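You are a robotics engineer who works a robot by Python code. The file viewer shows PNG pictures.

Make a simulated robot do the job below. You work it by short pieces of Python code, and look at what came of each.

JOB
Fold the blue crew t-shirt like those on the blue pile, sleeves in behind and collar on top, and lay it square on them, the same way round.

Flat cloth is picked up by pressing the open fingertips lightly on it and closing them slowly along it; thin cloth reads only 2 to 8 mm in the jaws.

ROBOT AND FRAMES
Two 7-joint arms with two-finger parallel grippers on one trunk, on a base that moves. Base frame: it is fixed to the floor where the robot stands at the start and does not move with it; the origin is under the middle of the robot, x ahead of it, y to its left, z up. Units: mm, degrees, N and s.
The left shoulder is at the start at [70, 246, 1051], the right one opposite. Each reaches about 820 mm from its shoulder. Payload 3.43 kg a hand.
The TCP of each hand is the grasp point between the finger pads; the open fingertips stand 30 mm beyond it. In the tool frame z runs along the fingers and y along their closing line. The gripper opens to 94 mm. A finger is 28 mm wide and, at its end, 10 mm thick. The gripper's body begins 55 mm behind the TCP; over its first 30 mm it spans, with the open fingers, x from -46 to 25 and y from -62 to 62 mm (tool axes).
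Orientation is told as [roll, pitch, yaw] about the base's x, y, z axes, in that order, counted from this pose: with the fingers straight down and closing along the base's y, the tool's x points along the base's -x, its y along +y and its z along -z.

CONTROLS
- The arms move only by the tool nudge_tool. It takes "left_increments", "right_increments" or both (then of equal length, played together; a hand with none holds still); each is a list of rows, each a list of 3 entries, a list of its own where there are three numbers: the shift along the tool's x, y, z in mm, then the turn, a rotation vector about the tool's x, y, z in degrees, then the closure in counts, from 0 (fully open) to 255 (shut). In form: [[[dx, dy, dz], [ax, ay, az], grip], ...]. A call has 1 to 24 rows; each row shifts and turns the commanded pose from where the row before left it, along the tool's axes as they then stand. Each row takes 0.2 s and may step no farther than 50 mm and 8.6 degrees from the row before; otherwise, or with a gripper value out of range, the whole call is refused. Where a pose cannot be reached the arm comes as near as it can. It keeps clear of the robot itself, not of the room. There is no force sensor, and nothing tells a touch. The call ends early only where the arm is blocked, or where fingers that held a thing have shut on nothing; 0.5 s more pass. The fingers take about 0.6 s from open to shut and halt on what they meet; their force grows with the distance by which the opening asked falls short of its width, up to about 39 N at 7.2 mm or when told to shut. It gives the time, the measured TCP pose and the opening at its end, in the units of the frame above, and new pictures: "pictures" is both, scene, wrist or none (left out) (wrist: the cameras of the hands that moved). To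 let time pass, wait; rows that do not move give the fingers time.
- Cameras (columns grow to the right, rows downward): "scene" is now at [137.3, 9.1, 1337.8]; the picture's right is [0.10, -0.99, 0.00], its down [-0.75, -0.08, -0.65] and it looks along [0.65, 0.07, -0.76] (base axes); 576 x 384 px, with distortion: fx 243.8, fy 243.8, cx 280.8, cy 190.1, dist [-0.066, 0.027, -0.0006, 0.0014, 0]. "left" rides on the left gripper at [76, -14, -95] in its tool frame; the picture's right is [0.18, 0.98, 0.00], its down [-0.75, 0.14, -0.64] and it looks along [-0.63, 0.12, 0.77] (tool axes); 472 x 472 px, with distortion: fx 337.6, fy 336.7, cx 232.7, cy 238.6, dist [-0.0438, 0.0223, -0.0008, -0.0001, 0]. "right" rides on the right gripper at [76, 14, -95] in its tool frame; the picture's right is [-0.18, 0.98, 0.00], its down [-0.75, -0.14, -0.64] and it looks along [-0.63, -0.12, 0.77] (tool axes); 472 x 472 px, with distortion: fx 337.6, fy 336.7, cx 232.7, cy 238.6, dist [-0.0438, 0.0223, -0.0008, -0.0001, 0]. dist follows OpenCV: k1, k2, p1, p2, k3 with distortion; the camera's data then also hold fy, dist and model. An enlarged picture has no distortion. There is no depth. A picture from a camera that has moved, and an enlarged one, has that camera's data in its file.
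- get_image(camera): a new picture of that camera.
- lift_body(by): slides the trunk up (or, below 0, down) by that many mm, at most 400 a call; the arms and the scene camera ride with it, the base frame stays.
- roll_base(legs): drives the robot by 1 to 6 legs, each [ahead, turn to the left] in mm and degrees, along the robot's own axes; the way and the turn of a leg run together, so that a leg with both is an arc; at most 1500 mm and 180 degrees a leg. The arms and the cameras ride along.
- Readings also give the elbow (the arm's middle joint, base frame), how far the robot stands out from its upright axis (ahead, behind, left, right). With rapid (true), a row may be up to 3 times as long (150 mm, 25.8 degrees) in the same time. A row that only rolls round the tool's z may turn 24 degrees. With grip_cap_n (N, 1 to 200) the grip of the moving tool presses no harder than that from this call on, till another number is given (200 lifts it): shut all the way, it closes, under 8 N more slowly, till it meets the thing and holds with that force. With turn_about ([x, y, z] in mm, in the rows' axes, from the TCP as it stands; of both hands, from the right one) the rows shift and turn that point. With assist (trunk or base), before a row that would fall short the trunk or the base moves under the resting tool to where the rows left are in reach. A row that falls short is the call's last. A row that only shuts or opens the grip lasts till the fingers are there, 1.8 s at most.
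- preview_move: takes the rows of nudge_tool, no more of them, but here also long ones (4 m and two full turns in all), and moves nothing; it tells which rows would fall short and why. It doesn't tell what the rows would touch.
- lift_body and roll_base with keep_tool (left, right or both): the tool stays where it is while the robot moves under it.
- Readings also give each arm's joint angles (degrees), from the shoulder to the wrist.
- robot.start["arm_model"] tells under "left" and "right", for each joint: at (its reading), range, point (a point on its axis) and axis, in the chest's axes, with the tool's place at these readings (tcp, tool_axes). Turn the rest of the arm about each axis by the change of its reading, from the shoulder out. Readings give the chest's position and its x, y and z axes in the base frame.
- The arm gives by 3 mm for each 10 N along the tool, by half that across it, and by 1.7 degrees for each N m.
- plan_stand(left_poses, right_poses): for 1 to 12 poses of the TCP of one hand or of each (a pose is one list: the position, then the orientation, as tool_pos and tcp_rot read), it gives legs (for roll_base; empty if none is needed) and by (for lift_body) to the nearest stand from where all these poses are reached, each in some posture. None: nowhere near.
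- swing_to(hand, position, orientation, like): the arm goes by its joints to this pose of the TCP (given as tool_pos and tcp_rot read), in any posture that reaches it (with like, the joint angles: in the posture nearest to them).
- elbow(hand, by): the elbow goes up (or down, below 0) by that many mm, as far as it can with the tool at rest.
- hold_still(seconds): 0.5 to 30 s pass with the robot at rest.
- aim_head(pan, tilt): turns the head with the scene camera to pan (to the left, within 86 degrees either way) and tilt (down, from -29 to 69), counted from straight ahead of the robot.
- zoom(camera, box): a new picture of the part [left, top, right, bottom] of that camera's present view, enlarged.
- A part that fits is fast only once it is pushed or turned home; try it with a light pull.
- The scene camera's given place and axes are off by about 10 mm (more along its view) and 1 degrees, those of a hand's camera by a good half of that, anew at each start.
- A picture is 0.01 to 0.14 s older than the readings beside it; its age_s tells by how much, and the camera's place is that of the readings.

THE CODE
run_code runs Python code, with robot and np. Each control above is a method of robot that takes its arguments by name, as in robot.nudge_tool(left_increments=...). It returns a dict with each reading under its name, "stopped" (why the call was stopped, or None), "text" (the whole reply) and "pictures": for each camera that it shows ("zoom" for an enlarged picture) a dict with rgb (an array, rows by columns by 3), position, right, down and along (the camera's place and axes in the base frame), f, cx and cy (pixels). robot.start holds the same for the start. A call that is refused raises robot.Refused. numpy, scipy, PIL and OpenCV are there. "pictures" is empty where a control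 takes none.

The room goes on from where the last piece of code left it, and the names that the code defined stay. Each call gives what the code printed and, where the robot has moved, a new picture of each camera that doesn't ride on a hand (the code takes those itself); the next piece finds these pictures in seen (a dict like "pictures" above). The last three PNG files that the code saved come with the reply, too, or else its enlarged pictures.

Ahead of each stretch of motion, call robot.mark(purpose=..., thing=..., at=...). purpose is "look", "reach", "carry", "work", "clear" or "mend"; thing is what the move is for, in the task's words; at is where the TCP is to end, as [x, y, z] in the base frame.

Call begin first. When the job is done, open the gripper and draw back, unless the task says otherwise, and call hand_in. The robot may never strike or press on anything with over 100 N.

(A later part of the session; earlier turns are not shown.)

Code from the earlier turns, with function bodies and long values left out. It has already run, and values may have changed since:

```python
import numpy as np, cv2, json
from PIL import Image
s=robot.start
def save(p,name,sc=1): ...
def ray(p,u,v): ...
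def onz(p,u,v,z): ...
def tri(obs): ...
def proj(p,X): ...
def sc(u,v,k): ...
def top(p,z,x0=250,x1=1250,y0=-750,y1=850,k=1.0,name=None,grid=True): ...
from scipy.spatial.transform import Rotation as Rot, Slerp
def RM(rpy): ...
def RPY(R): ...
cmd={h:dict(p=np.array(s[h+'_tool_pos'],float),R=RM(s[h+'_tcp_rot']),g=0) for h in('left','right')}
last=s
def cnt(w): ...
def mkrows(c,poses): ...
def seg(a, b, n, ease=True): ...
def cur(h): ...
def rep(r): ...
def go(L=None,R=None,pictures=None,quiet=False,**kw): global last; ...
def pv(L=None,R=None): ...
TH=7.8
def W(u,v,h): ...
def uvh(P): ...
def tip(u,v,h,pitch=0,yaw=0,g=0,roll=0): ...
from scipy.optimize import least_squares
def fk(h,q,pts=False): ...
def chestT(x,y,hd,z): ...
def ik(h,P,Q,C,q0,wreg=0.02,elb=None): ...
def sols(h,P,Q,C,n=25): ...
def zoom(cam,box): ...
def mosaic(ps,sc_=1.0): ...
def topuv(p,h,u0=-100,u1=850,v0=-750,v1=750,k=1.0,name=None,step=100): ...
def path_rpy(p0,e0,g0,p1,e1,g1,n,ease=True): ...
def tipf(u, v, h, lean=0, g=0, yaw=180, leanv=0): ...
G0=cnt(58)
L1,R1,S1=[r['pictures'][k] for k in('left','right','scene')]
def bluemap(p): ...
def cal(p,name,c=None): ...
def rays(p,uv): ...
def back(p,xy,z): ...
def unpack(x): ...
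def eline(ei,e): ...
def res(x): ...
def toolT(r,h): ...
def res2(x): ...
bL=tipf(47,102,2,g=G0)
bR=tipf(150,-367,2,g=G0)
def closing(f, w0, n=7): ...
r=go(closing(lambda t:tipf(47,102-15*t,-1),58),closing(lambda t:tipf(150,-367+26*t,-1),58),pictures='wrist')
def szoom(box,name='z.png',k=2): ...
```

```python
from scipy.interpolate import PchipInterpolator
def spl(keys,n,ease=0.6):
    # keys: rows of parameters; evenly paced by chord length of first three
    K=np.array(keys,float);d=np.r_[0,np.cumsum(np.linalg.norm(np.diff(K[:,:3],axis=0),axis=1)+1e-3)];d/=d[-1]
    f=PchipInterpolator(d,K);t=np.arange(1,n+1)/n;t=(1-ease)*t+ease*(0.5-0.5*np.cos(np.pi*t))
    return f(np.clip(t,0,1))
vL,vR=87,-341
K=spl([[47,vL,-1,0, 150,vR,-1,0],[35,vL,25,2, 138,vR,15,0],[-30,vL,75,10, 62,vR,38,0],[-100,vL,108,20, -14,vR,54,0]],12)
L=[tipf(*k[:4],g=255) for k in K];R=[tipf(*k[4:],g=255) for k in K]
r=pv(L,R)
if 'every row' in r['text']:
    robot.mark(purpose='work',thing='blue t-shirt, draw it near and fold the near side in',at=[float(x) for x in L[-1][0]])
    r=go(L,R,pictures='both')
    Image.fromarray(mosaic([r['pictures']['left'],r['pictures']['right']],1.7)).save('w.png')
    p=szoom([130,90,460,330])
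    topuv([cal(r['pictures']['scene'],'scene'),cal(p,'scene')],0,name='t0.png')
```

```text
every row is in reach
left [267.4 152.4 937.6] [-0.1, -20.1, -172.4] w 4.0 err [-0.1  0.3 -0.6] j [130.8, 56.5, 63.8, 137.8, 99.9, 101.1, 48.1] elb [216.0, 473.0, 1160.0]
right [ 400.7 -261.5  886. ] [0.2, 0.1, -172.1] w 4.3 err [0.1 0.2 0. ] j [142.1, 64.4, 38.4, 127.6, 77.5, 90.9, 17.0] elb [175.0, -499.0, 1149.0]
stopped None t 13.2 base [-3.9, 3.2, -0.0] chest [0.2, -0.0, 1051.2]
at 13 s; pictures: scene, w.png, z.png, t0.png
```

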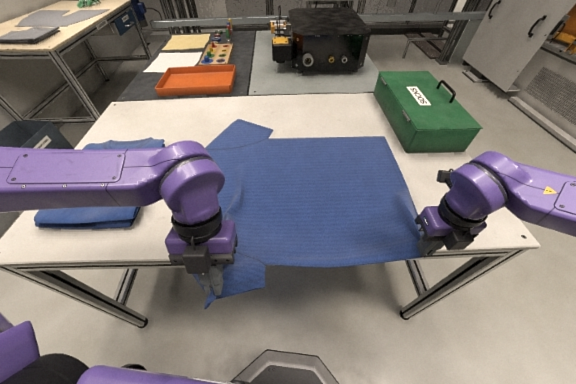

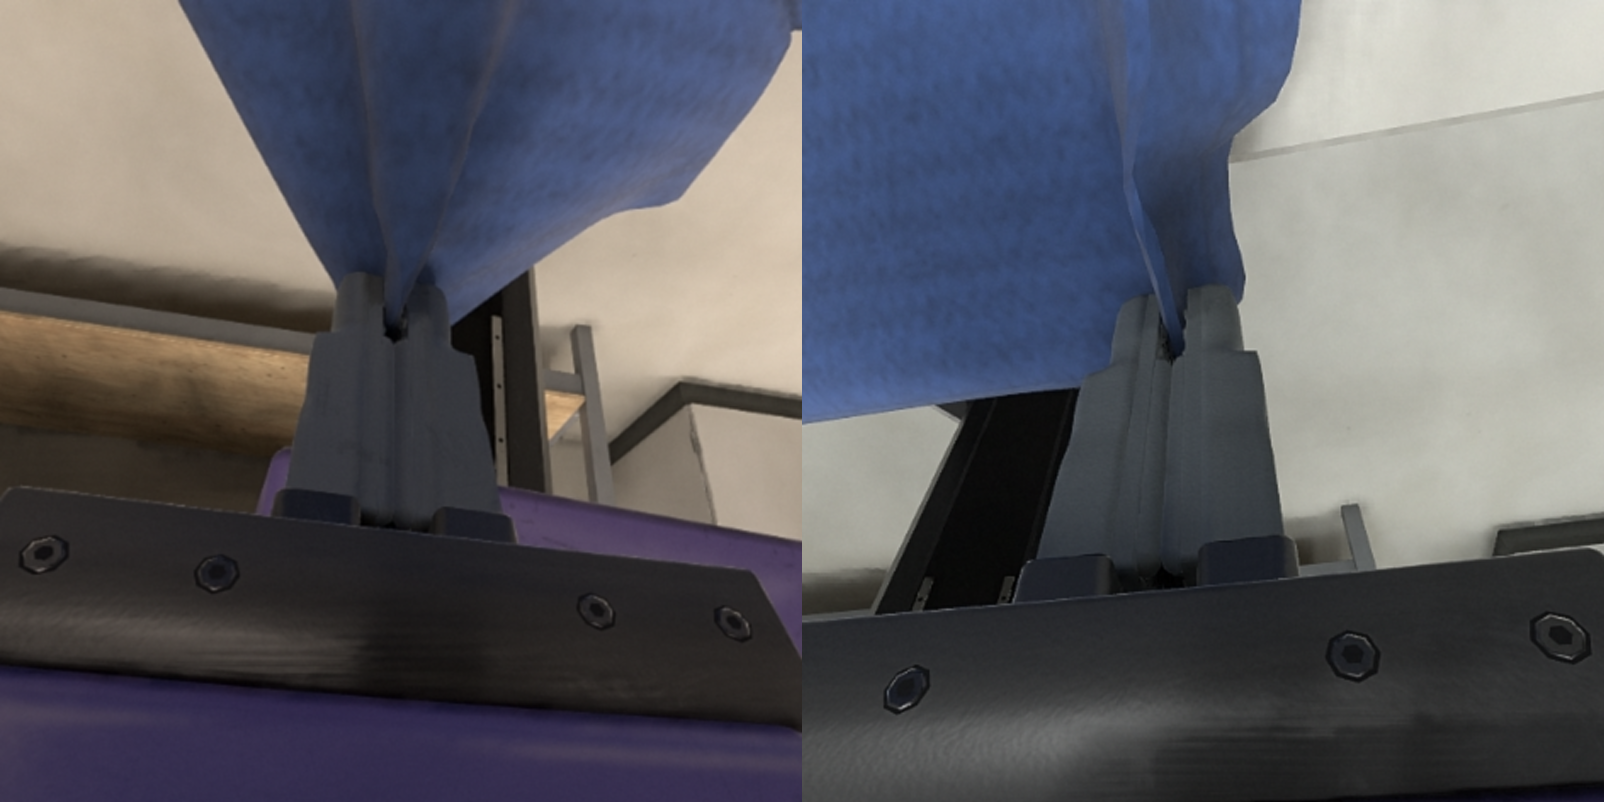

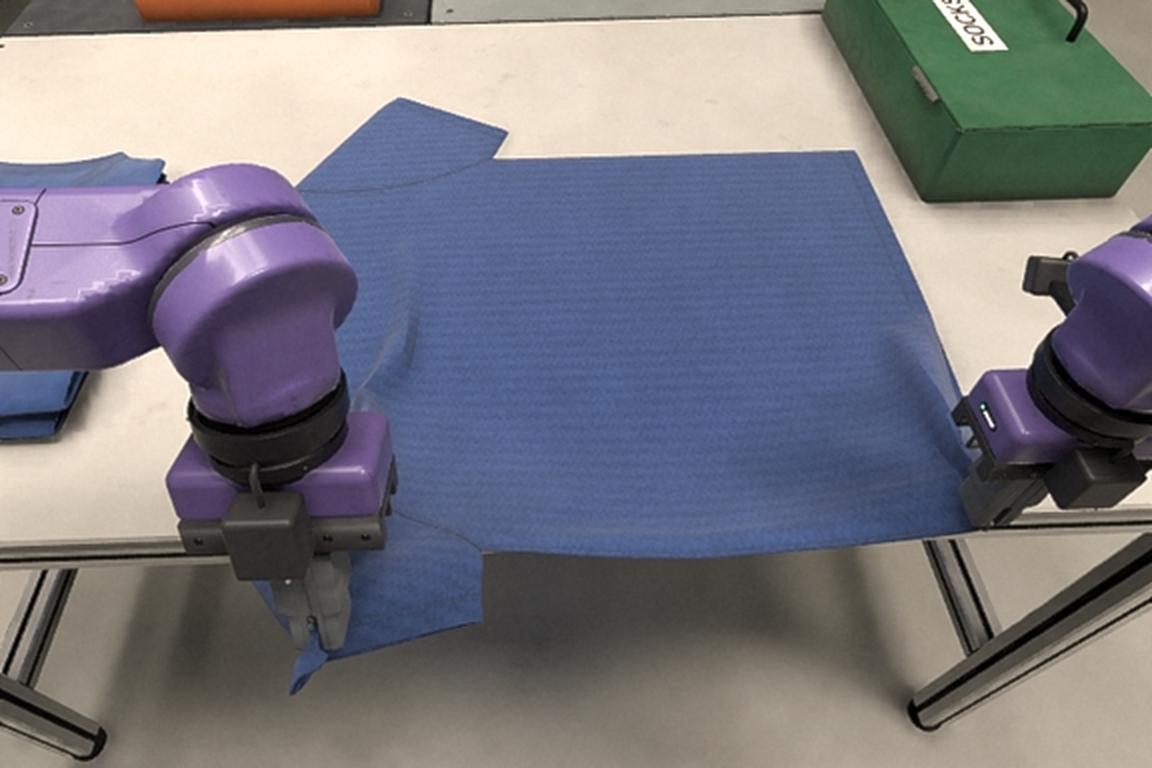

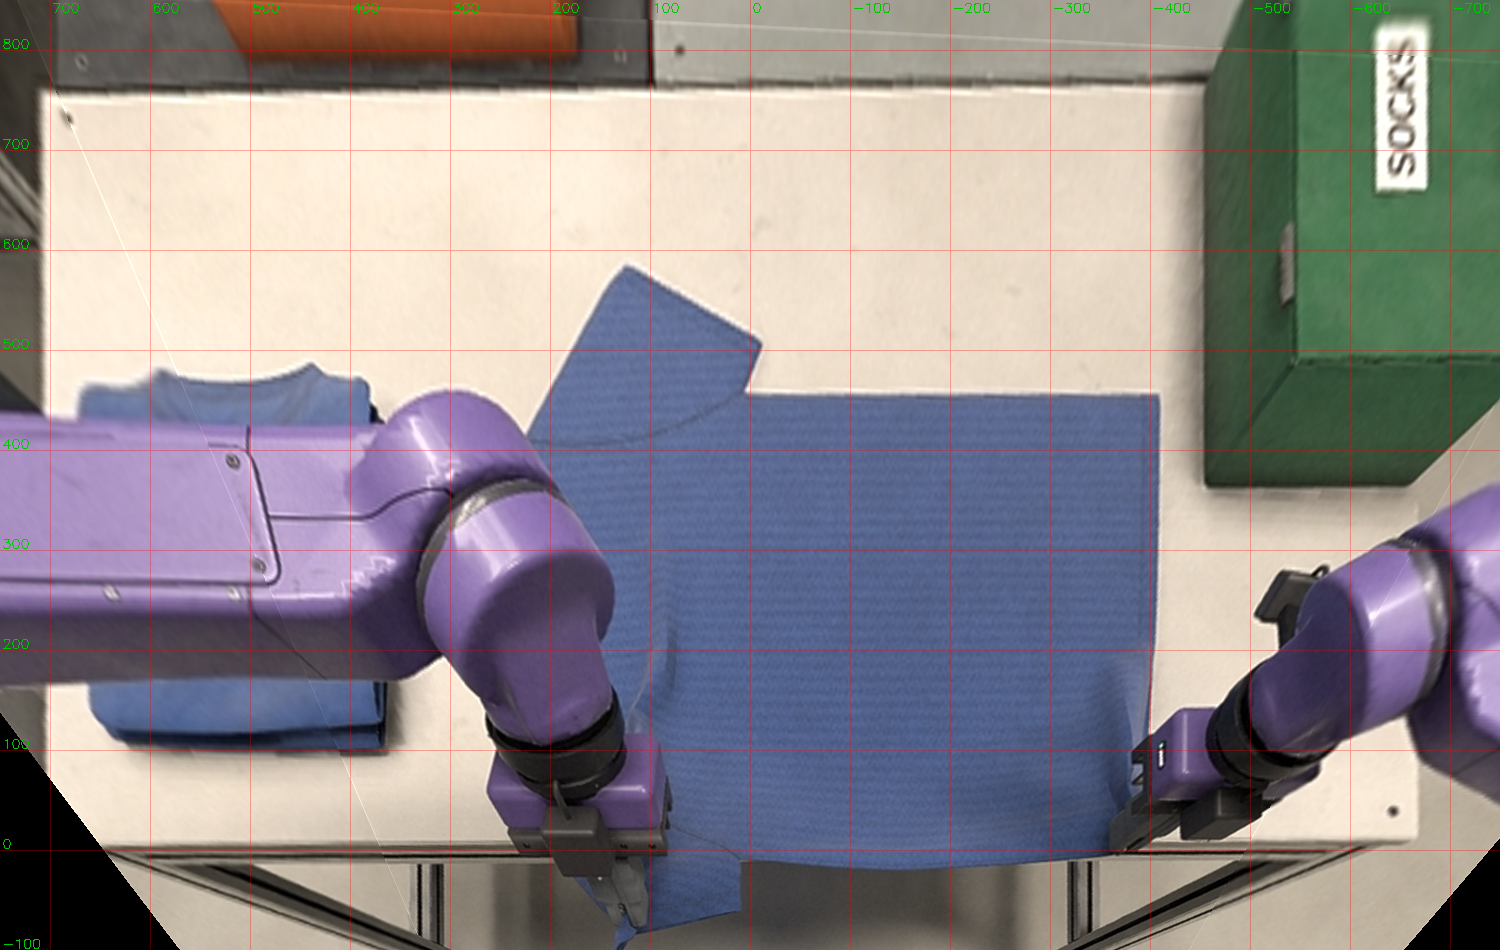

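```python
L2,R2=r['pictures']['left'],r['pictures']['right']
pl=cal(L1,'left')
def f(x):
    return np.r_[proj(pl,[x[0],3+x[2],x[1]])[0]-sc(338,348,1.7),proj(pl,[x[0],3-x[2],x[1]])[0]-sc(476,384,1.7)]
q=least_squares(f,[70,300,90]);print(q.x,q.fun)
pl2=cal(L2,'left')
for px in((283,449),(505,490),(790,538),(497,318),(530,270),(545,490)):
    o,d=ray(pl2,*sc(*px,1.7));print(px,[(o+d*(x-o[0])/d[0]).round() for x in(0,70,145)])
pr2=cal(R2,'right')
for px in((968-802,400),(878-802,610),(927-802,580),(1008-802,578)):
    o,d=ray(pr2,*sc(*px,1.7));print(px,[(o+d*(x-o[0])/d[0]).round() for x in(0,70,145)])
print(robot.plan_stand(left_poses=[list(tipf(540,105,0)[0])+[0,0,TH+180]],right_poses=[list(tipf(440,-360,0)[0])+[0,0,TH+180]])['text'])
```

```text
[-39.51250517 262.92174247 119.83583477] [ 0.07600256 -0.28366072 -0.080469    0.29892589]
(283, 449) [array([  0., 154., 831.]), array([ 70., 159., 863.]), array([145., 164., 898.])]
(505, 490) [array([  0., -18., 830.]), array([ 70.,  19., 863.]), array([145.,  59., 897.])]
(790, 538) [array([   0., -305.,  826.]), array([  70., -214.,  859.]), array([ 145., -116.,  894.])]
(497, 318) [array([  0., -16., 661.]), array([ 70.,  21., 726.]), array([145.,  60., 794.])]
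(530, 270) [array([  0., -54., 588.]), array([ 70., -10., 666.]), array([145.,  37., 749.])]
(545, 490) [array([ -0., -53., 824.]), array([ 70.,  -9., 858.]), array([145.,  37., 893.])]
(166, 400) [array([  0.,  59., 374.]), array([ 70.,  11., 462.]), array([145., -40., 556.])]
(76, 610) [array([ -0.,  49., 688.]), array([ 70.,   3., 730.]), array([145., -47., 774.])]
(125, 580) [array([  0.,  14., 655.]), array([ 70., -27., 702.]), array([145., -71., 752.])]
(206, 578) [array([  0., -67., 654.]), array([ 70., -96., 701.]), array([ 145., -127.,  751.])]
legs: [[375.0, 0.0]]
by: 0.0
at 13 s; pictures: scene
```

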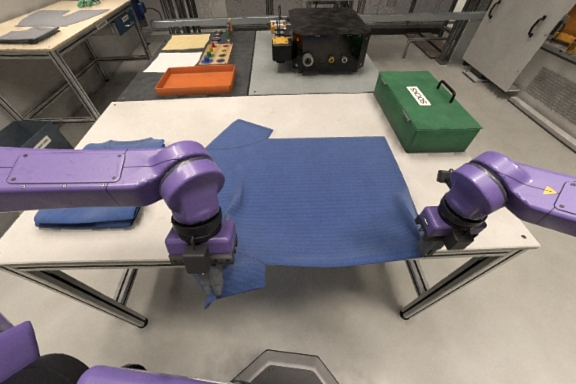

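```python
keys=[[-100,vL,108,20,-14,vR,54,0]]
for th,rs,rh,l1,l2,dv in((50,205,103,20,5,1),(70,202,100,20,10,2),(90,200,98,22,16,3),(110,196,95,25,22,4)):
    a=np.radians(th);keys.append([78-rs*np.cos(a),vL+dv,rs*np.sin(a),l1,78-rh*np.cos(a),vR+dv*0.5,rh*np.sin(a),l2])
K=spl(keys,13)
L=[tipf(*k[:4],g=255) for k in K];R=[tipf(*k[4:],g=255) for k in K]
print(K[-1])
r=pv(L,R)
if 'every row' in r['text']:
    r=go(L,R,pictures='both')
    Image.fromarray(mosaic([r['pictures']['left'],r['pictures']['right']],1.7)).save('w.png')
    p=szoom([130,90,460,330])
```

```text
[ 145.03594809   91.          184.17975367   25.          110.49191362 -339.           89.27079897   22.        ]
every row is in reach
left [ 511.2  189.  1012.9] [0.0, -24.7, -172.3] w 4.0 err [-0.9 -0.6 -0.5] j [126.4, 27.9, 53.8, 72.5, 93.9, 131.0, -5.8] elb [295.0, 361.0, 1196.0]
right [ 534.1 -241.2  919.3] [-0.1, -21.7, -172.2] w 4.3 err [-0.7  0.1  0.2] j [122.4, 28.0, 43.4, 73.7, 96.7, 114.7, -18.6] elb [305.0, -364.0, 1175.0]
stopped None t 16.5 base [-3.9, 3.2, -0.0] chest [-0.0, -0.0, 1051.2]
at 17 s; pictures: scene, w.png, z.png
```

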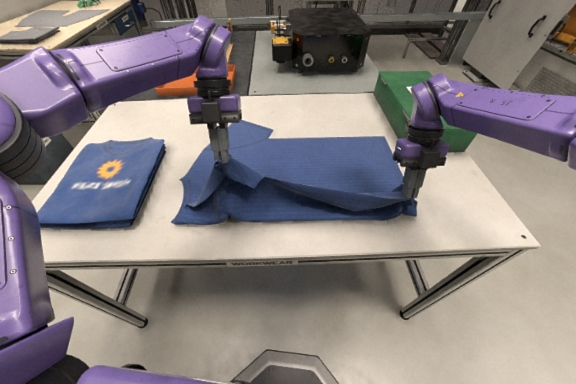

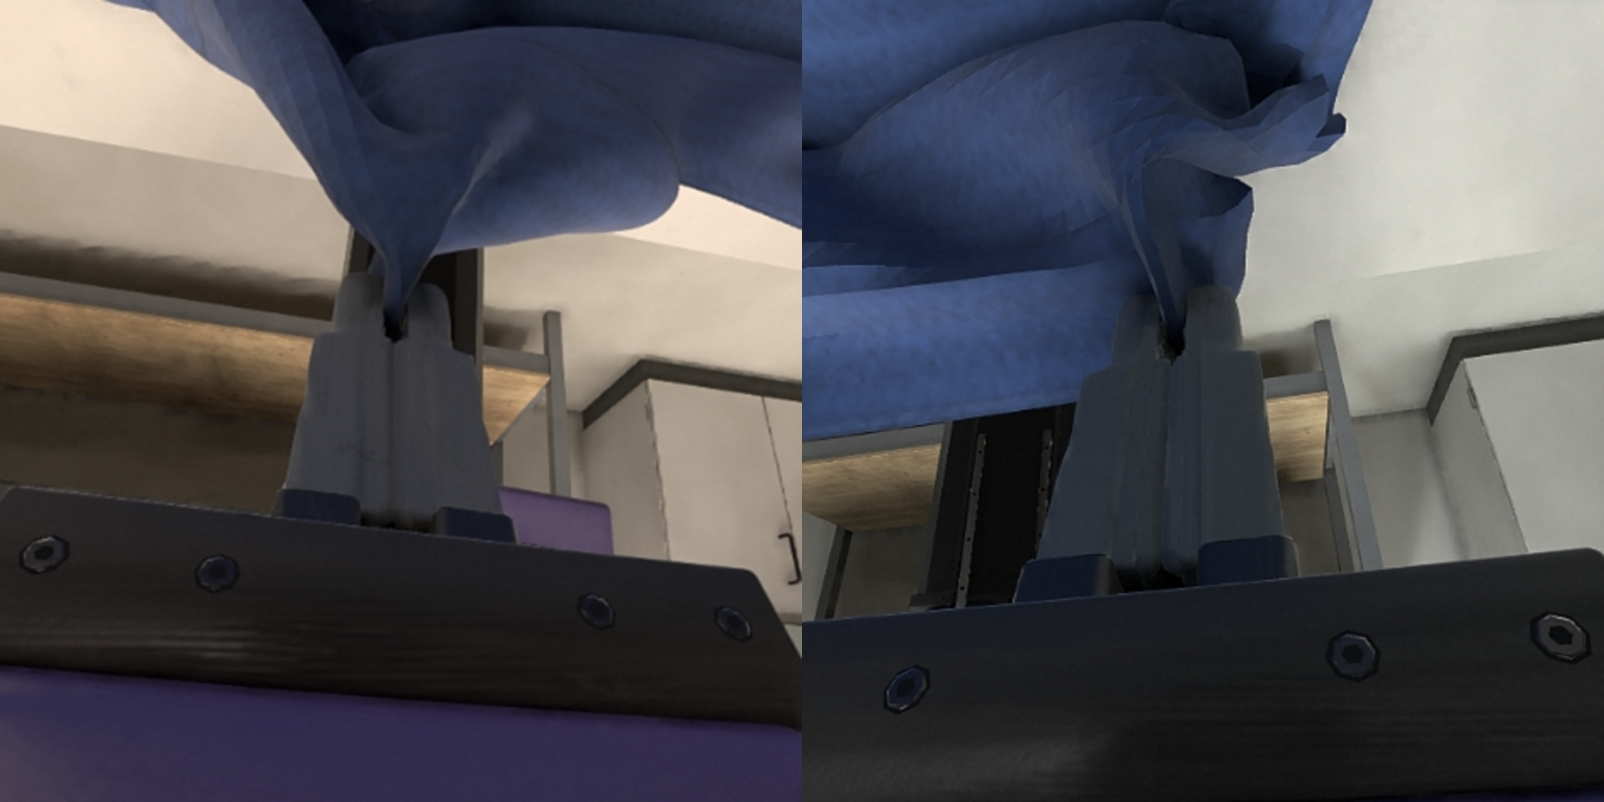

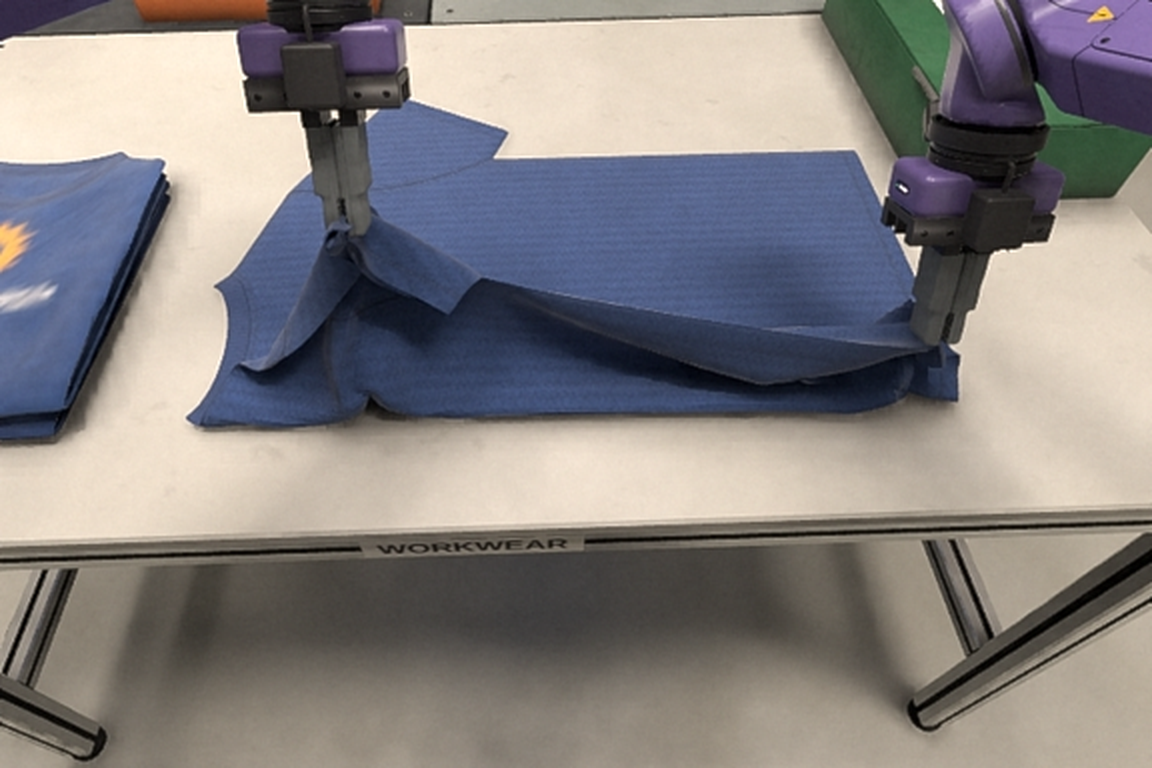

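```python
topuv([cal(r['pictures']['scene'],'scene'),cal(p,'scene')],0,-50,650,-500,400,1.5,name='t0.png',step=50)
def stand(u,v,hd=0,z=1051.):
    P=W(u,v,0);return chestT(P[0],P[1],TH+hd,z)
def best(h,pose,C,q0):
    q,e=ik(h,pose[0],pose[1],C,np.array(q0,float),0.003)
    return q.round(),round(e,1)
qL=last['left_joint angles'];qR=last['right_joint angles']
print(uvh([0,3,0]))
for cu in(-200,-150,-110):
  for z in(1051,1150,1240):
    C_=stand(cu,-45,0,z);print('--',cu,z)
    for l,hh in((50,35),(60,50),(70,68)):
        print(l,best('left',tipf(225,92,hh,l),C_,qL),best('right',tipf(135,-338,hh,l),C_,qR))
    print('far',best('left',tipf(540,108,0,0),C_,qL),best('right',tipf(440,-360,0,0),C_,qR))
```

```text
[-375.   -24.4 -802. ]
-- -200 1051
50 (array([105.,  20.,  52.,  72., 100., 132., -10.]), np.float64(0.0)) (array([126.,  44.,  30., 101.,  98., 121., -12.]), np.float64(0.0))
60 (array([104.,  14.,  46.,  63.,  96., 150., -28.]), np.float64(0.0)) (array([124.,  37.,  26.,  95.,  99., 133., -24.]), np.float64(0.0))
70 (array([110.,   0.,  21.,  60., 106., 164., -54.]), np.float64(13.6)) (array([122.,  29.,  21.,  90.,  97., 146., -40.]), np.float64(0.0))
far (array([ 89.,  -2.,  72.,  11.,  77.,  98., -17.]), np.float64(42.5)) (array([107.,  32.,  48.,  58.,  96.,  86.,  -9.]), np.float64(0.0))
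-- -200 1150
50 (array([ 93.,  16.,  52.,  64.,  99., 123.,  -9.]), np.float64(0.0)) (array([110.,  42.,  33.,  94., 100., 109.,  -8.]), np.float64(0.0))
60 (array([ 90.,  10.,  46.,  52.,  96., 142., -26.]), np.float64(0.0)) (array([107.,  36.,  31.,  87., 101., 121., -19.]), np.float64(0.0))
70 (array([ 93.,  -5.,  15.,  43., 106., 164., -58.]), np.float64(5.9)) (array([105.,  29.,  27.,  80., 100., 135., -32.]), np.float64(0.0))
far (array([ 82.,  -3.,  55.,  11.,  98.,  84., -12.]), np.float64(52.5)) (array([95., 29., 50., 51., 98., 76., -7.]), np.float64(0.0))
-- -200 1240
50 (array([ 79.,   9.,  51.,  47.,  97., 120., -14.]), np.float64(0.0)) (array([ 94.,  37.,  36.,  83., 101., 101.,  -8.]), np.float64(0.0))
60 (array([ 73.,  -1.,  41.,  25.,  90., 148., -41.]), np.float64(0.0)) (array([ 91.,  30.,  32.,  74., 104., 114., -20.]), np.float64(0.0))
70 (array([ 76.,  -7.,  11.,  25., 106., 164., -61.]), np.float64(19.8)) (array([ 90.,  22.,  25.,  65., 106., 128., -34.]), np.float64(0.0))
far (array([74., -3., 57., 11., 98., 73., -7.]), np.float64(72.3)) (array([ 80.,  21.,  52.,  34., 102.,  71., -12.]), np.float64(0.0))
-- -150 1051
50 (array([108.,  27.,  54.,  88., 103., 122.,   3.]), np.float64(0.0)) (array([132.,  51.,  26., 114.,  97., 118.,  -5.]), np.float64(0.0))
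60 (array([106.,  23.,  51.,  81., 103., 136.,  -9.]), np.float64(0.0)) (array([129.,  45.,  25., 108., 100., 127., -15.]), np.float64(0.0))
70 (array([107.,  17.,  44.,  74., 101., 152., -26.]), np.float64(0.0)) (array([127.,  37.,  20., 103., 101., 137., -27.]), np.float64(0.0))
far (array([ 90.,  -3.,  63.,  11.,  85., 102., -19.]), np.float64(0.7)) (array([114.,  41.,  47.,  77.,  91.,  82.,   1.]), np.float64(0.0))
-- -150 1150
50 (array([ 95.,  24.,  53.,  81., 102., 113.,   4.]), np.float64(0.0)) (array([113.,  48.,  30., 106.,  98., 104.,  -0.]), np.float64(0.0))
60 (array([ 94.,  18.,  49.,  72., 103., 127.,  -8.]), np.float64(0.0)) (array([110.,  42.,  29., 100., 101., 114., -10.]), np.float64(0.0))
70 (array([ 92.,  14.,  46.,  64.,  98., 144., -24.]), np.float64(0.0)) (array([108.,  37.,  27.,  94., 101., 126., -20.]), np.float64(0.0))
far (array([ 82.,  -4.,  56.,  11.,  95.,  89., -13.]), np.float64(11.1)) (array([101.,  39.,  47.,  72.,  92.,  71.,   4.]), np.float64(0.0))
-- -150 1240
50 (array([ 83.,  18.,  53.,  68., 100., 109.,   1.]), np.float64(0.0)) (array([96., 43., 34., 95., 99., 94.,  0.]), np.float64(0.0))
60 (array([ 80.,  12.,  49.,  56.,  99., 124., -13.]), np.float64(0.0)) (array([ 94.,  37.,  32.,  87., 103., 106., -10.]), np.float64(0.0))
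70 (array([ 77.,   6.,  43.,  44.,  94., 145., -32.]), np.float64(0.0)) (array([ 92.,  31.,  29.,  80., 104., 119., -21.]), np.float64(0.0))
far (array([74., -3., 56., 11., 98., 77., -8.]), np.float64(31.8)) (array([88., 33., 49., 61., 95., 62.,  4.]), np.float64(0.0))
-- -110 1051
50 (array([110.,  31.,  53.,  99., 108., 115.,  11.]), np.float64(0.0)) (array([137.,  58.,  23., 122.,  94., 117.,  -0.]), np.float64(0.0))
60 (array([109.,  28.,  51.,  92., 109., 127.,   1.]), np.float64(0.0)) (array([134.,  50.,  21., 117.,  99., 123.,  -9.]), np.float64(0.0))
70 (array([106.,  25.,  50.,  87., 106., 140.,  -9.]), np.float64(0.0)) (array([131.,  43.,  19., 112., 101., 132., -19.]), np.float64(0.0))
far (array([100.,  15.,  61.,  52.,  88.,  91.,   4.]), np.float64(0.0)) (array([119.,  48.,  45.,  89.,  87.,  81.,   7.]), np.float64(0.0))
-- -110 1150
50 (array([ 96.,  29.,  53.,  92., 103., 107.,  12.]), np.float64(0.0)) (array([116.,  54.,  27., 115.,  95., 101.,   5.]), np.float64(0.0))
60 (array([ 95.,  24.,  51.,  84., 106., 119.,   2.]), np.float64(0.0)) (array([113.,  47.,  27., 109., 100., 110.,  -4.]), np.float64(0.0))
70 (array([ 94.,  20.,  48.,  77., 105., 132., -10.]), np.float64(0.0)) (array([111.,  42.,  26., 103., 102., 120., -13.]), np.float64(0.0))
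far (array([89., 11., 59., 44., 90., 81.,  5.]), np.float64(0.0)) (array([106.,  45.,  45.,  85.,  88.,  69.,  12.]), np.float64(0.0))
-- -110 1240
50 (array([ 84.,  23.,  53.,  80., 100., 102.,   9.]), np.float64(0.0)) (array([ 98.,  47.,  32., 103.,  97.,  90.,   6.]), np.float64(0.0))
60 (array([ 82.,  19.,  51.,  70., 102., 115.,  -2.]), np.float64(0.0)) (array([ 96.,  41.,  31.,  96., 102., 100.,  -4.]), np.float64(0.0))
70 (array([ 80.,  14.,  47.,  62., 101., 131., -15.]), np.float64(0.0)) (array([ 94.,  36.,  28.,  90., 105., 111., -14.]), np.float64(0.0))
far (array([73., -2., 58., 14., 95., 79., -7.]), np.float64(0.0)) (array([93., 39., 45., 75., 91., 58., 13.]), np.float64(0.0))
at 17 s; pictures: t0.png
```

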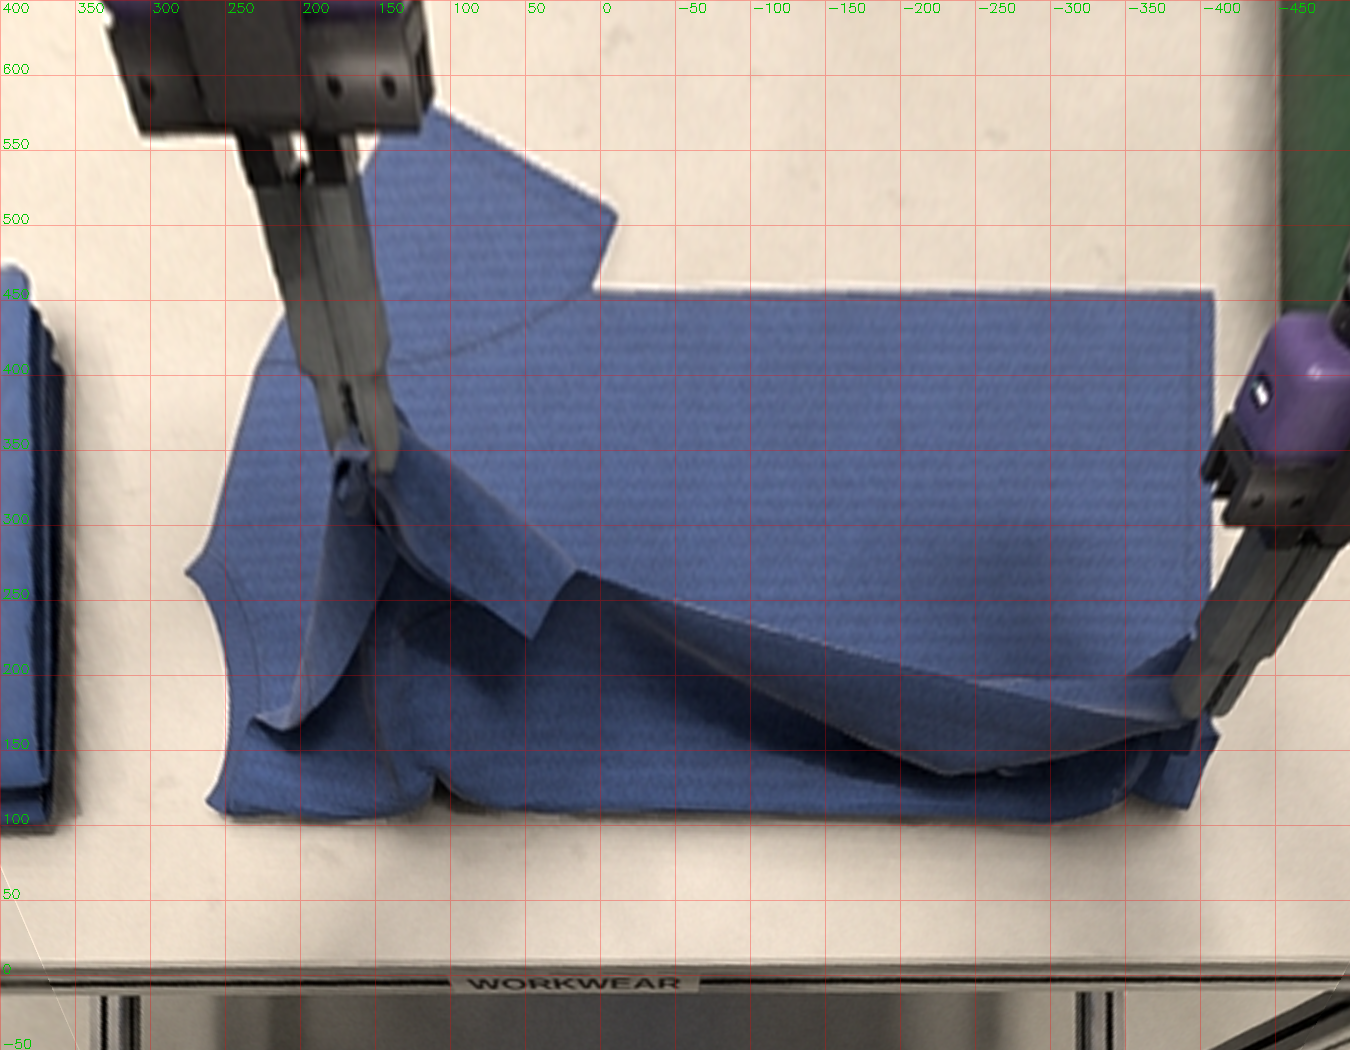

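```python
def sync(r):
    global last
    last=r
    for h in('left','right'):
        cmd[h]['p']=np.array(r[h+'_tool_pos'],float);cmd[h]['R']=RM(r[h+'_tcp_rot'])
r=robot.roll_base(legs=[[240,7.8]],keep_tool='both');rep(r);print(r['text'][:300]);sync(r)
S3=r['pictures']['scene']
topuv(cal(S3,'scene'),0,name='t0.png')
```

```text
left [ 509.8  189.4 1013.2] [0.2, -24.9, -172.2] w 4.0 err [-2.3 -0.2 -0.2] j [133.8, 47.1, 69.6, 123.4, 105.9, 116.0, 31.1] elb [408.0, 484.0, 1194.0]
right [ 533.4 -241.2  919.7] [0.2, -21.9, -172.4] w 4.3 err [-1.4  0.1  0.6] j [170.7, 90.9, 19.2, 141.1, 59.4, 142.5, 0.0] elb [409.0, -501.0, 1052.0]
stopped None t 22.9 base [237.1, 15.8, 8.0] chest [237.3, 16.1, 1051.5]
clock: 22.9
left_tool_pos: [509.8, 189.4, 1013.2]
left_tcp_rot: [0.2, -24.9, -172.2]
left_gripper_width: 4.0
left_joint angles: [133.8, 47.1, 69.6, 123.4, 105.9, 116.0, 31.1]
left_elbow: [408.0, 484.0, 1194.0]
right_tool_pos: [533.4, -241.2, 919.7]
right_tcp_rot: [0.2, -21.9, -172.4]
right_gripper_w
at 23 s; pictures: scene, t0.png
```

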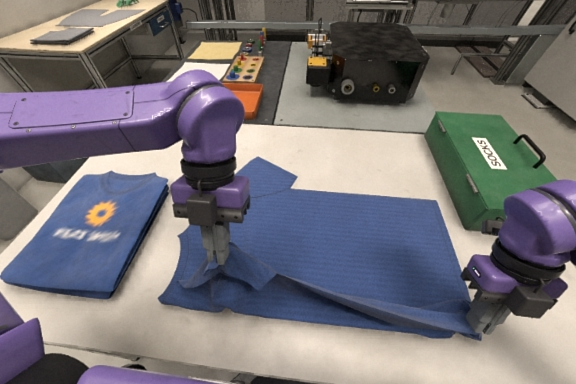

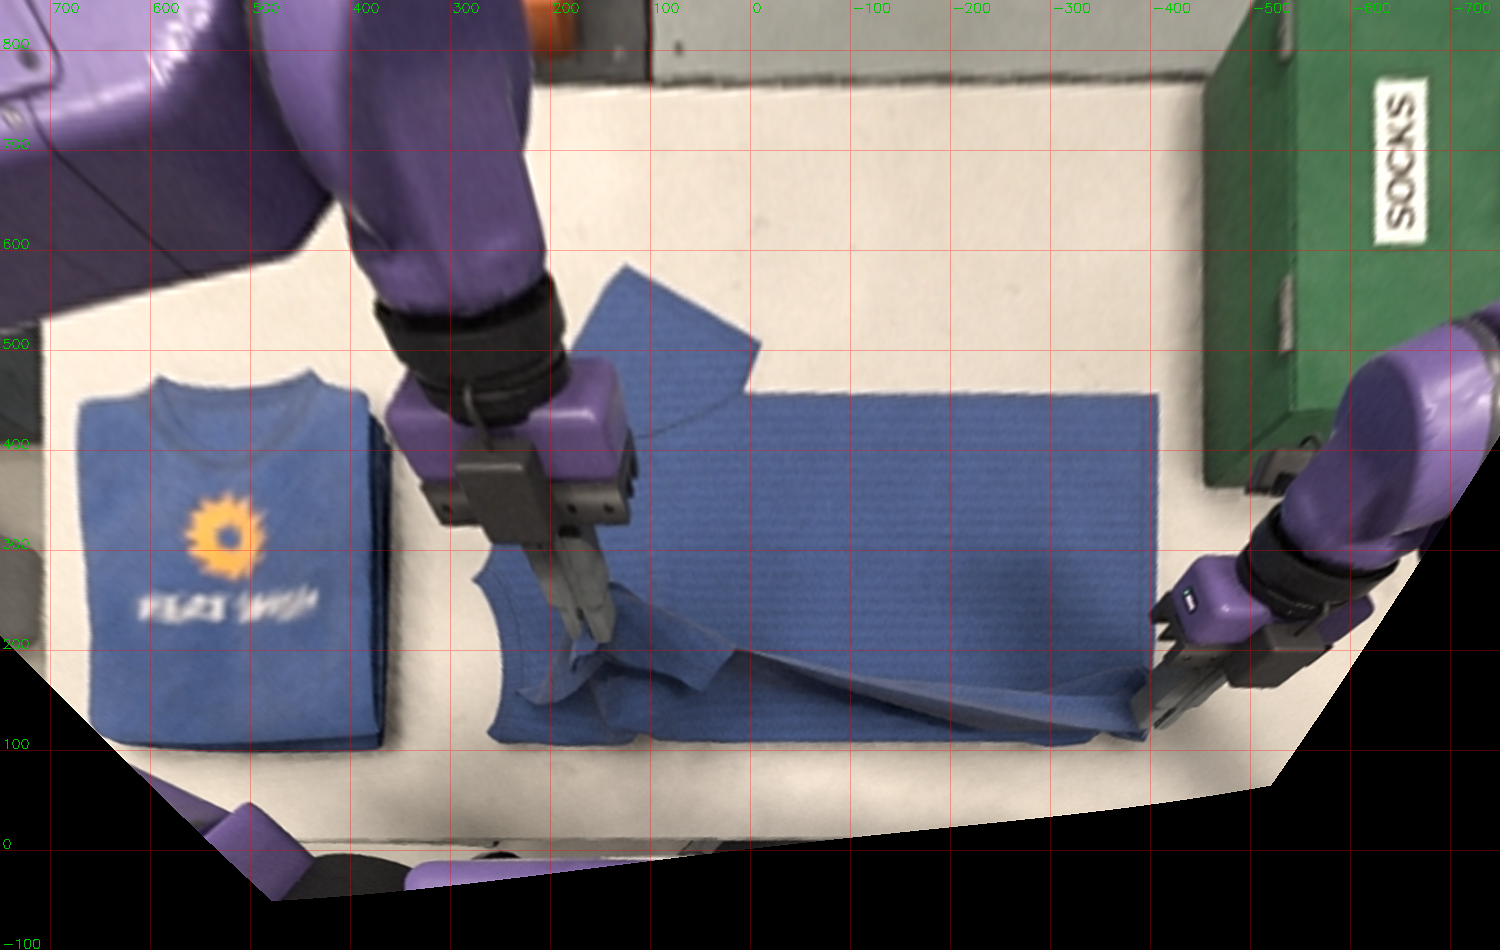

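```python
def tipnow(h): return uvh(cmd[h]['p']+30*cmd[h]['R'][:,2])
print(tipnow('left'),tipnow('right'))
a=tipnow('left');b=tipnow('right')
K=spl([[*a,25,*b,22],[150,96,150,40,102,-340,72,38],[165,100,115,55,100,-341,60,54]],7)
L=[tipf(*k[:4],g=255) for k in K];R=[tipf(*k[4:],g=255) for k in K]
def look(name='t0.png',boxes=([130,150,370,330],[330,180,570,360]),h=0,rng_=(-50,650,-500,400),k=1.5):
    S=robot.get_image(camera='scene')['pictures']['scene'];ps=[S]+[zoom('scene',b) for b in boxes]
    topuv([cal(q,'scene') for q in ps],h,*rng_,k,name=name,step=50);return ps
def wrists(r=None):
    ps=[robot.get_image(camera=c)['pictures'][c] for c in('left','right')]
    Image.fromarray(mosaic(ps,1.7)).save('w.png');return ps
r=pv(L,R)
if 'every row' in r['text']:
    r=go(L,R);wrists();look()
```

```text
[142.7  91.  184. ] [ 109.1 -338.8   89.9]
every row is in reach
left [542.2 202.9 934.3] [-0.1, -54.8, -172.1] w 4.0 err [-0.3  0.   0.1] j [116.7, 37.4, 57.7, 105.7, 107.8, 126.9, 10.8] elb [475.0, 455.0, 1147.0]
right [ 537.8 -242.6  879.5] [-0.2, -53.7, -172.0] w 4.3 err [ 0.2  0.3 -0.1] j [137.2, 62.3, 26.3, 122.5, 88.3, 128.9, -4.5] elb [493.0, -450.0, 1141.0]
stopped None t 24.9 base [237.1, 15.8, 8.0] chest [237.2, 16.1, 1051.4]
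at 26 s; pictures: scene, w.png, t0.png
```

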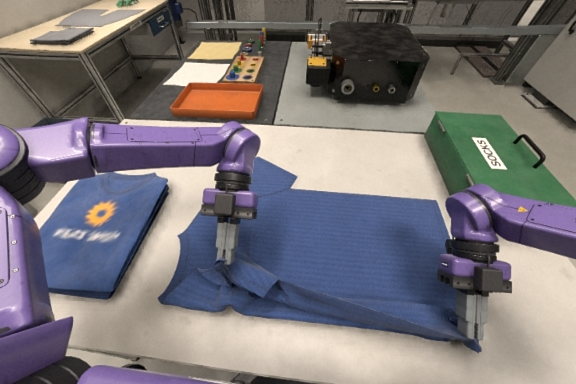

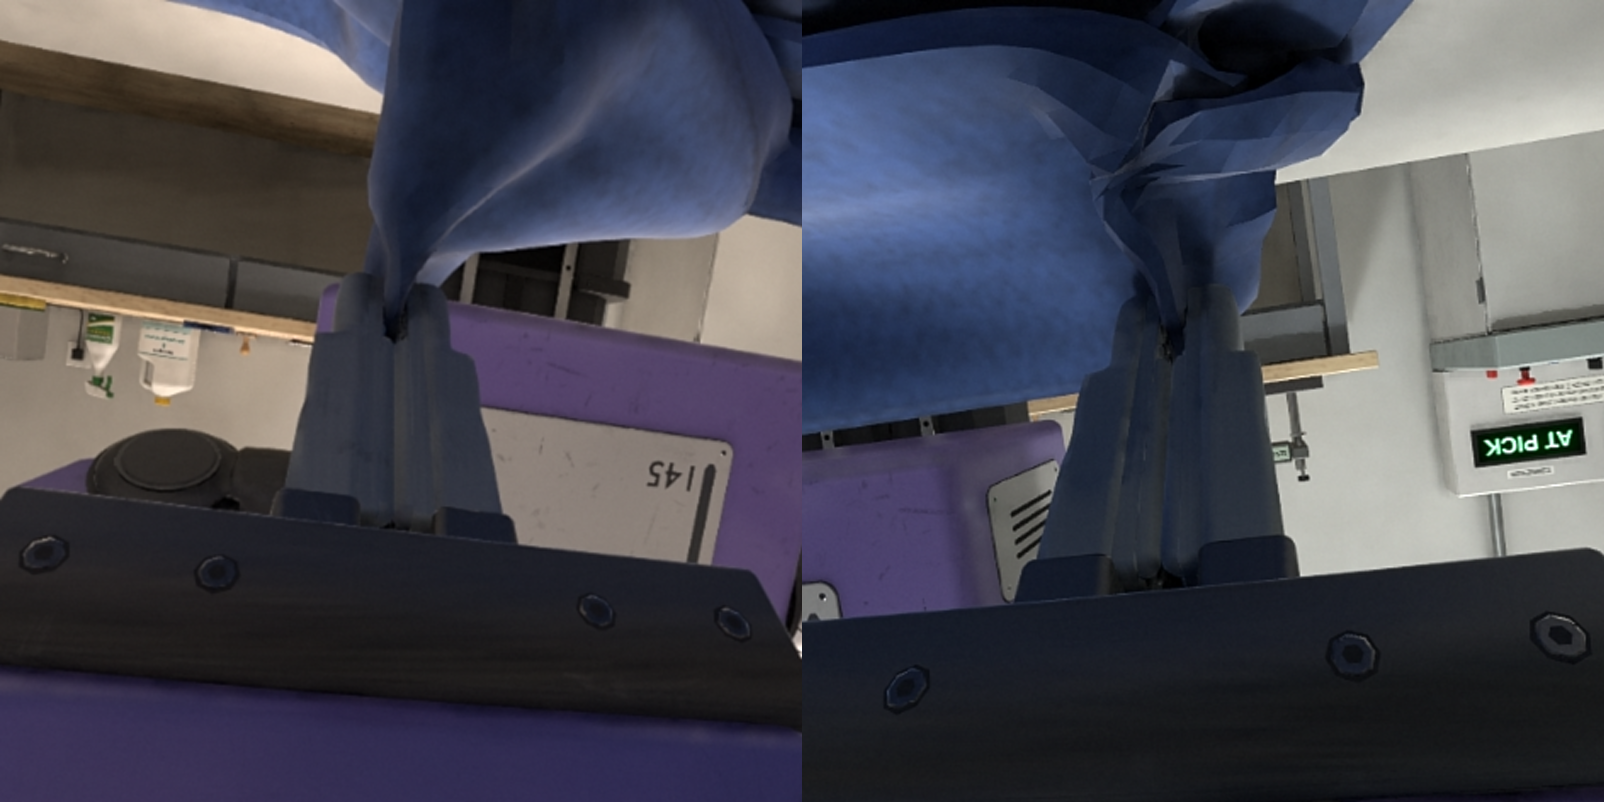

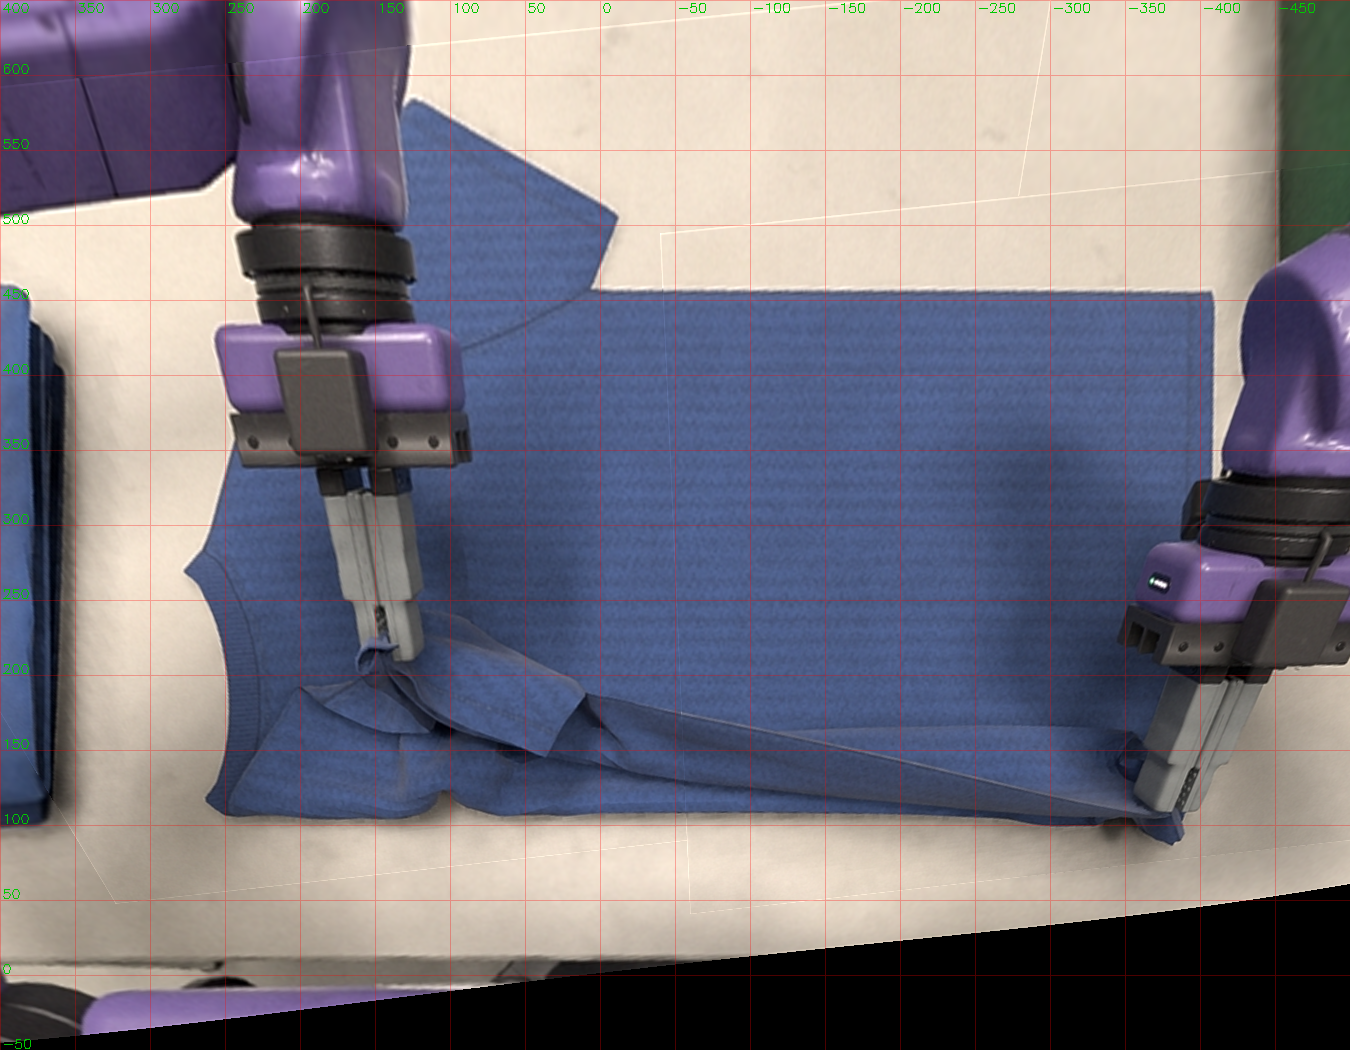

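```python
L4,R4=wrists()
def inrobot(p,r_):
    x,y,hd=r_['robot x, y, heading'];Rz=Rot.from_euler('z',-hd,degrees=True).as_matrix();q=dict(p)
    q['position']=Rz@(np.array(p['position'])-[x,y,0])
    for k in('right','down','along'): q[k]=Rz@np.array(p[k])
    return q
a=inrobot(cal(L4,'left'),last);b=inrobot(cal(L2,'left'),s)
print(tri([(a,*sc(322,287,1.7)),(b,*sc(283,449,1.7))]))
for x in(100,120,145): 
    o,d=ray(a,*sc(322,287,1.7));print(o+d*(x-o[0])/d[0])
    o,d=ray(a,*sc(700,345,1.7));print(o+d*(x-o[0])/d[0])
qL=last['left_joint angles'];qR=last['right_joint angles']
for z in(1051,1150,1200):
    C_=stand(-139,-41,0,z);print(z)
    for pl_,pr_ in((tipf(-10,100,170,55),tipf(10,-341,65,55)),(tipf(50,100,175,70),tipf(45,-341,78,68)),(tipf(225,95,68,70),tipf(125,-341,66,68))):
        print(best('left',pl_,C_,qL),best('right',pr_,C_,qR))
save(zoom('scene',[140,220,320,340]),'z1.png',2);save(zoom('scene',[360,270,500,370]),'z2.png',2)
```

```text
(array([138.8, 163.2, 892.1]), [3.5, 3.5])
[100.         167.85905191 886.84675485]
[100.         -81.22362016 882.7771628 ]
[120.         167.15284755 889.05727925]
[120.         -67.81247608 885.21834093]
[145.         166.2700921  891.82043474]
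[145.         -51.04854598 888.2698136 ]
1051
(array([127.,  53.,  66., 141., 128., 109.,  40.]), np.float64(0.0)) (array([166.,  66.,  -4., 140.,  90., 123.,   1.]), np.float64(0.0))
(array([117.,  47.,  62., 125., 123., 125.,  25.]), np.float64(0.0)) (array([139.,  63.,  19., 127.,  89., 137.,  -9.]), np.float64(0.0))
(array([109.,  17.,  42.,  78., 106., 147., -22.]), np.float64(0.0)) (array([127.,  49.,  26., 109.,  92., 139., -20.]), np.float64(0.0))
1150
(array([112.,  50.,  58., 141., 114.,  97.,  43.]), np.float64(0.0)) (array([127.,  73.,  18., 133.,  79., 113.,   9.]), np.float64(0.0))
(array([107.,  42.,  54., 122., 117., 114.,  23.]), np.float64(0.0)) (array([115.,  58.,  26., 118.,  92., 119.,  -3.]), np.float64(0.0))
(array([ 94.,  14.,  43.,  68., 104., 139., -20.]), np.float64(0.0)) (array([108.,  45.,  30., 100.,  96., 124., -15.]), np.float64(0.0))
1200
(array([105.,  48.,  54., 138., 108.,  92.,  43.]), np.float64(0.0)) (array([112.,  66.,  24., 127.,  83., 101.,  12.]), np.float64(0.0))
(array([101.,  40.,  53., 118., 114., 109.,  22.]), np.float64(0.0)) (array([105.,  53.,  28., 112.,  95., 111.,  -2.]), np.float64(0.0))
(array([ 86.,  11.,  43.,  59., 102., 138., -22.]), np.float64(0.0)) (array([101.,  39.,  28.,  93., 102., 116., -15.]), np.float64(0.0))
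at 26 s; pictures: w.png, z1.png, z2.png
```

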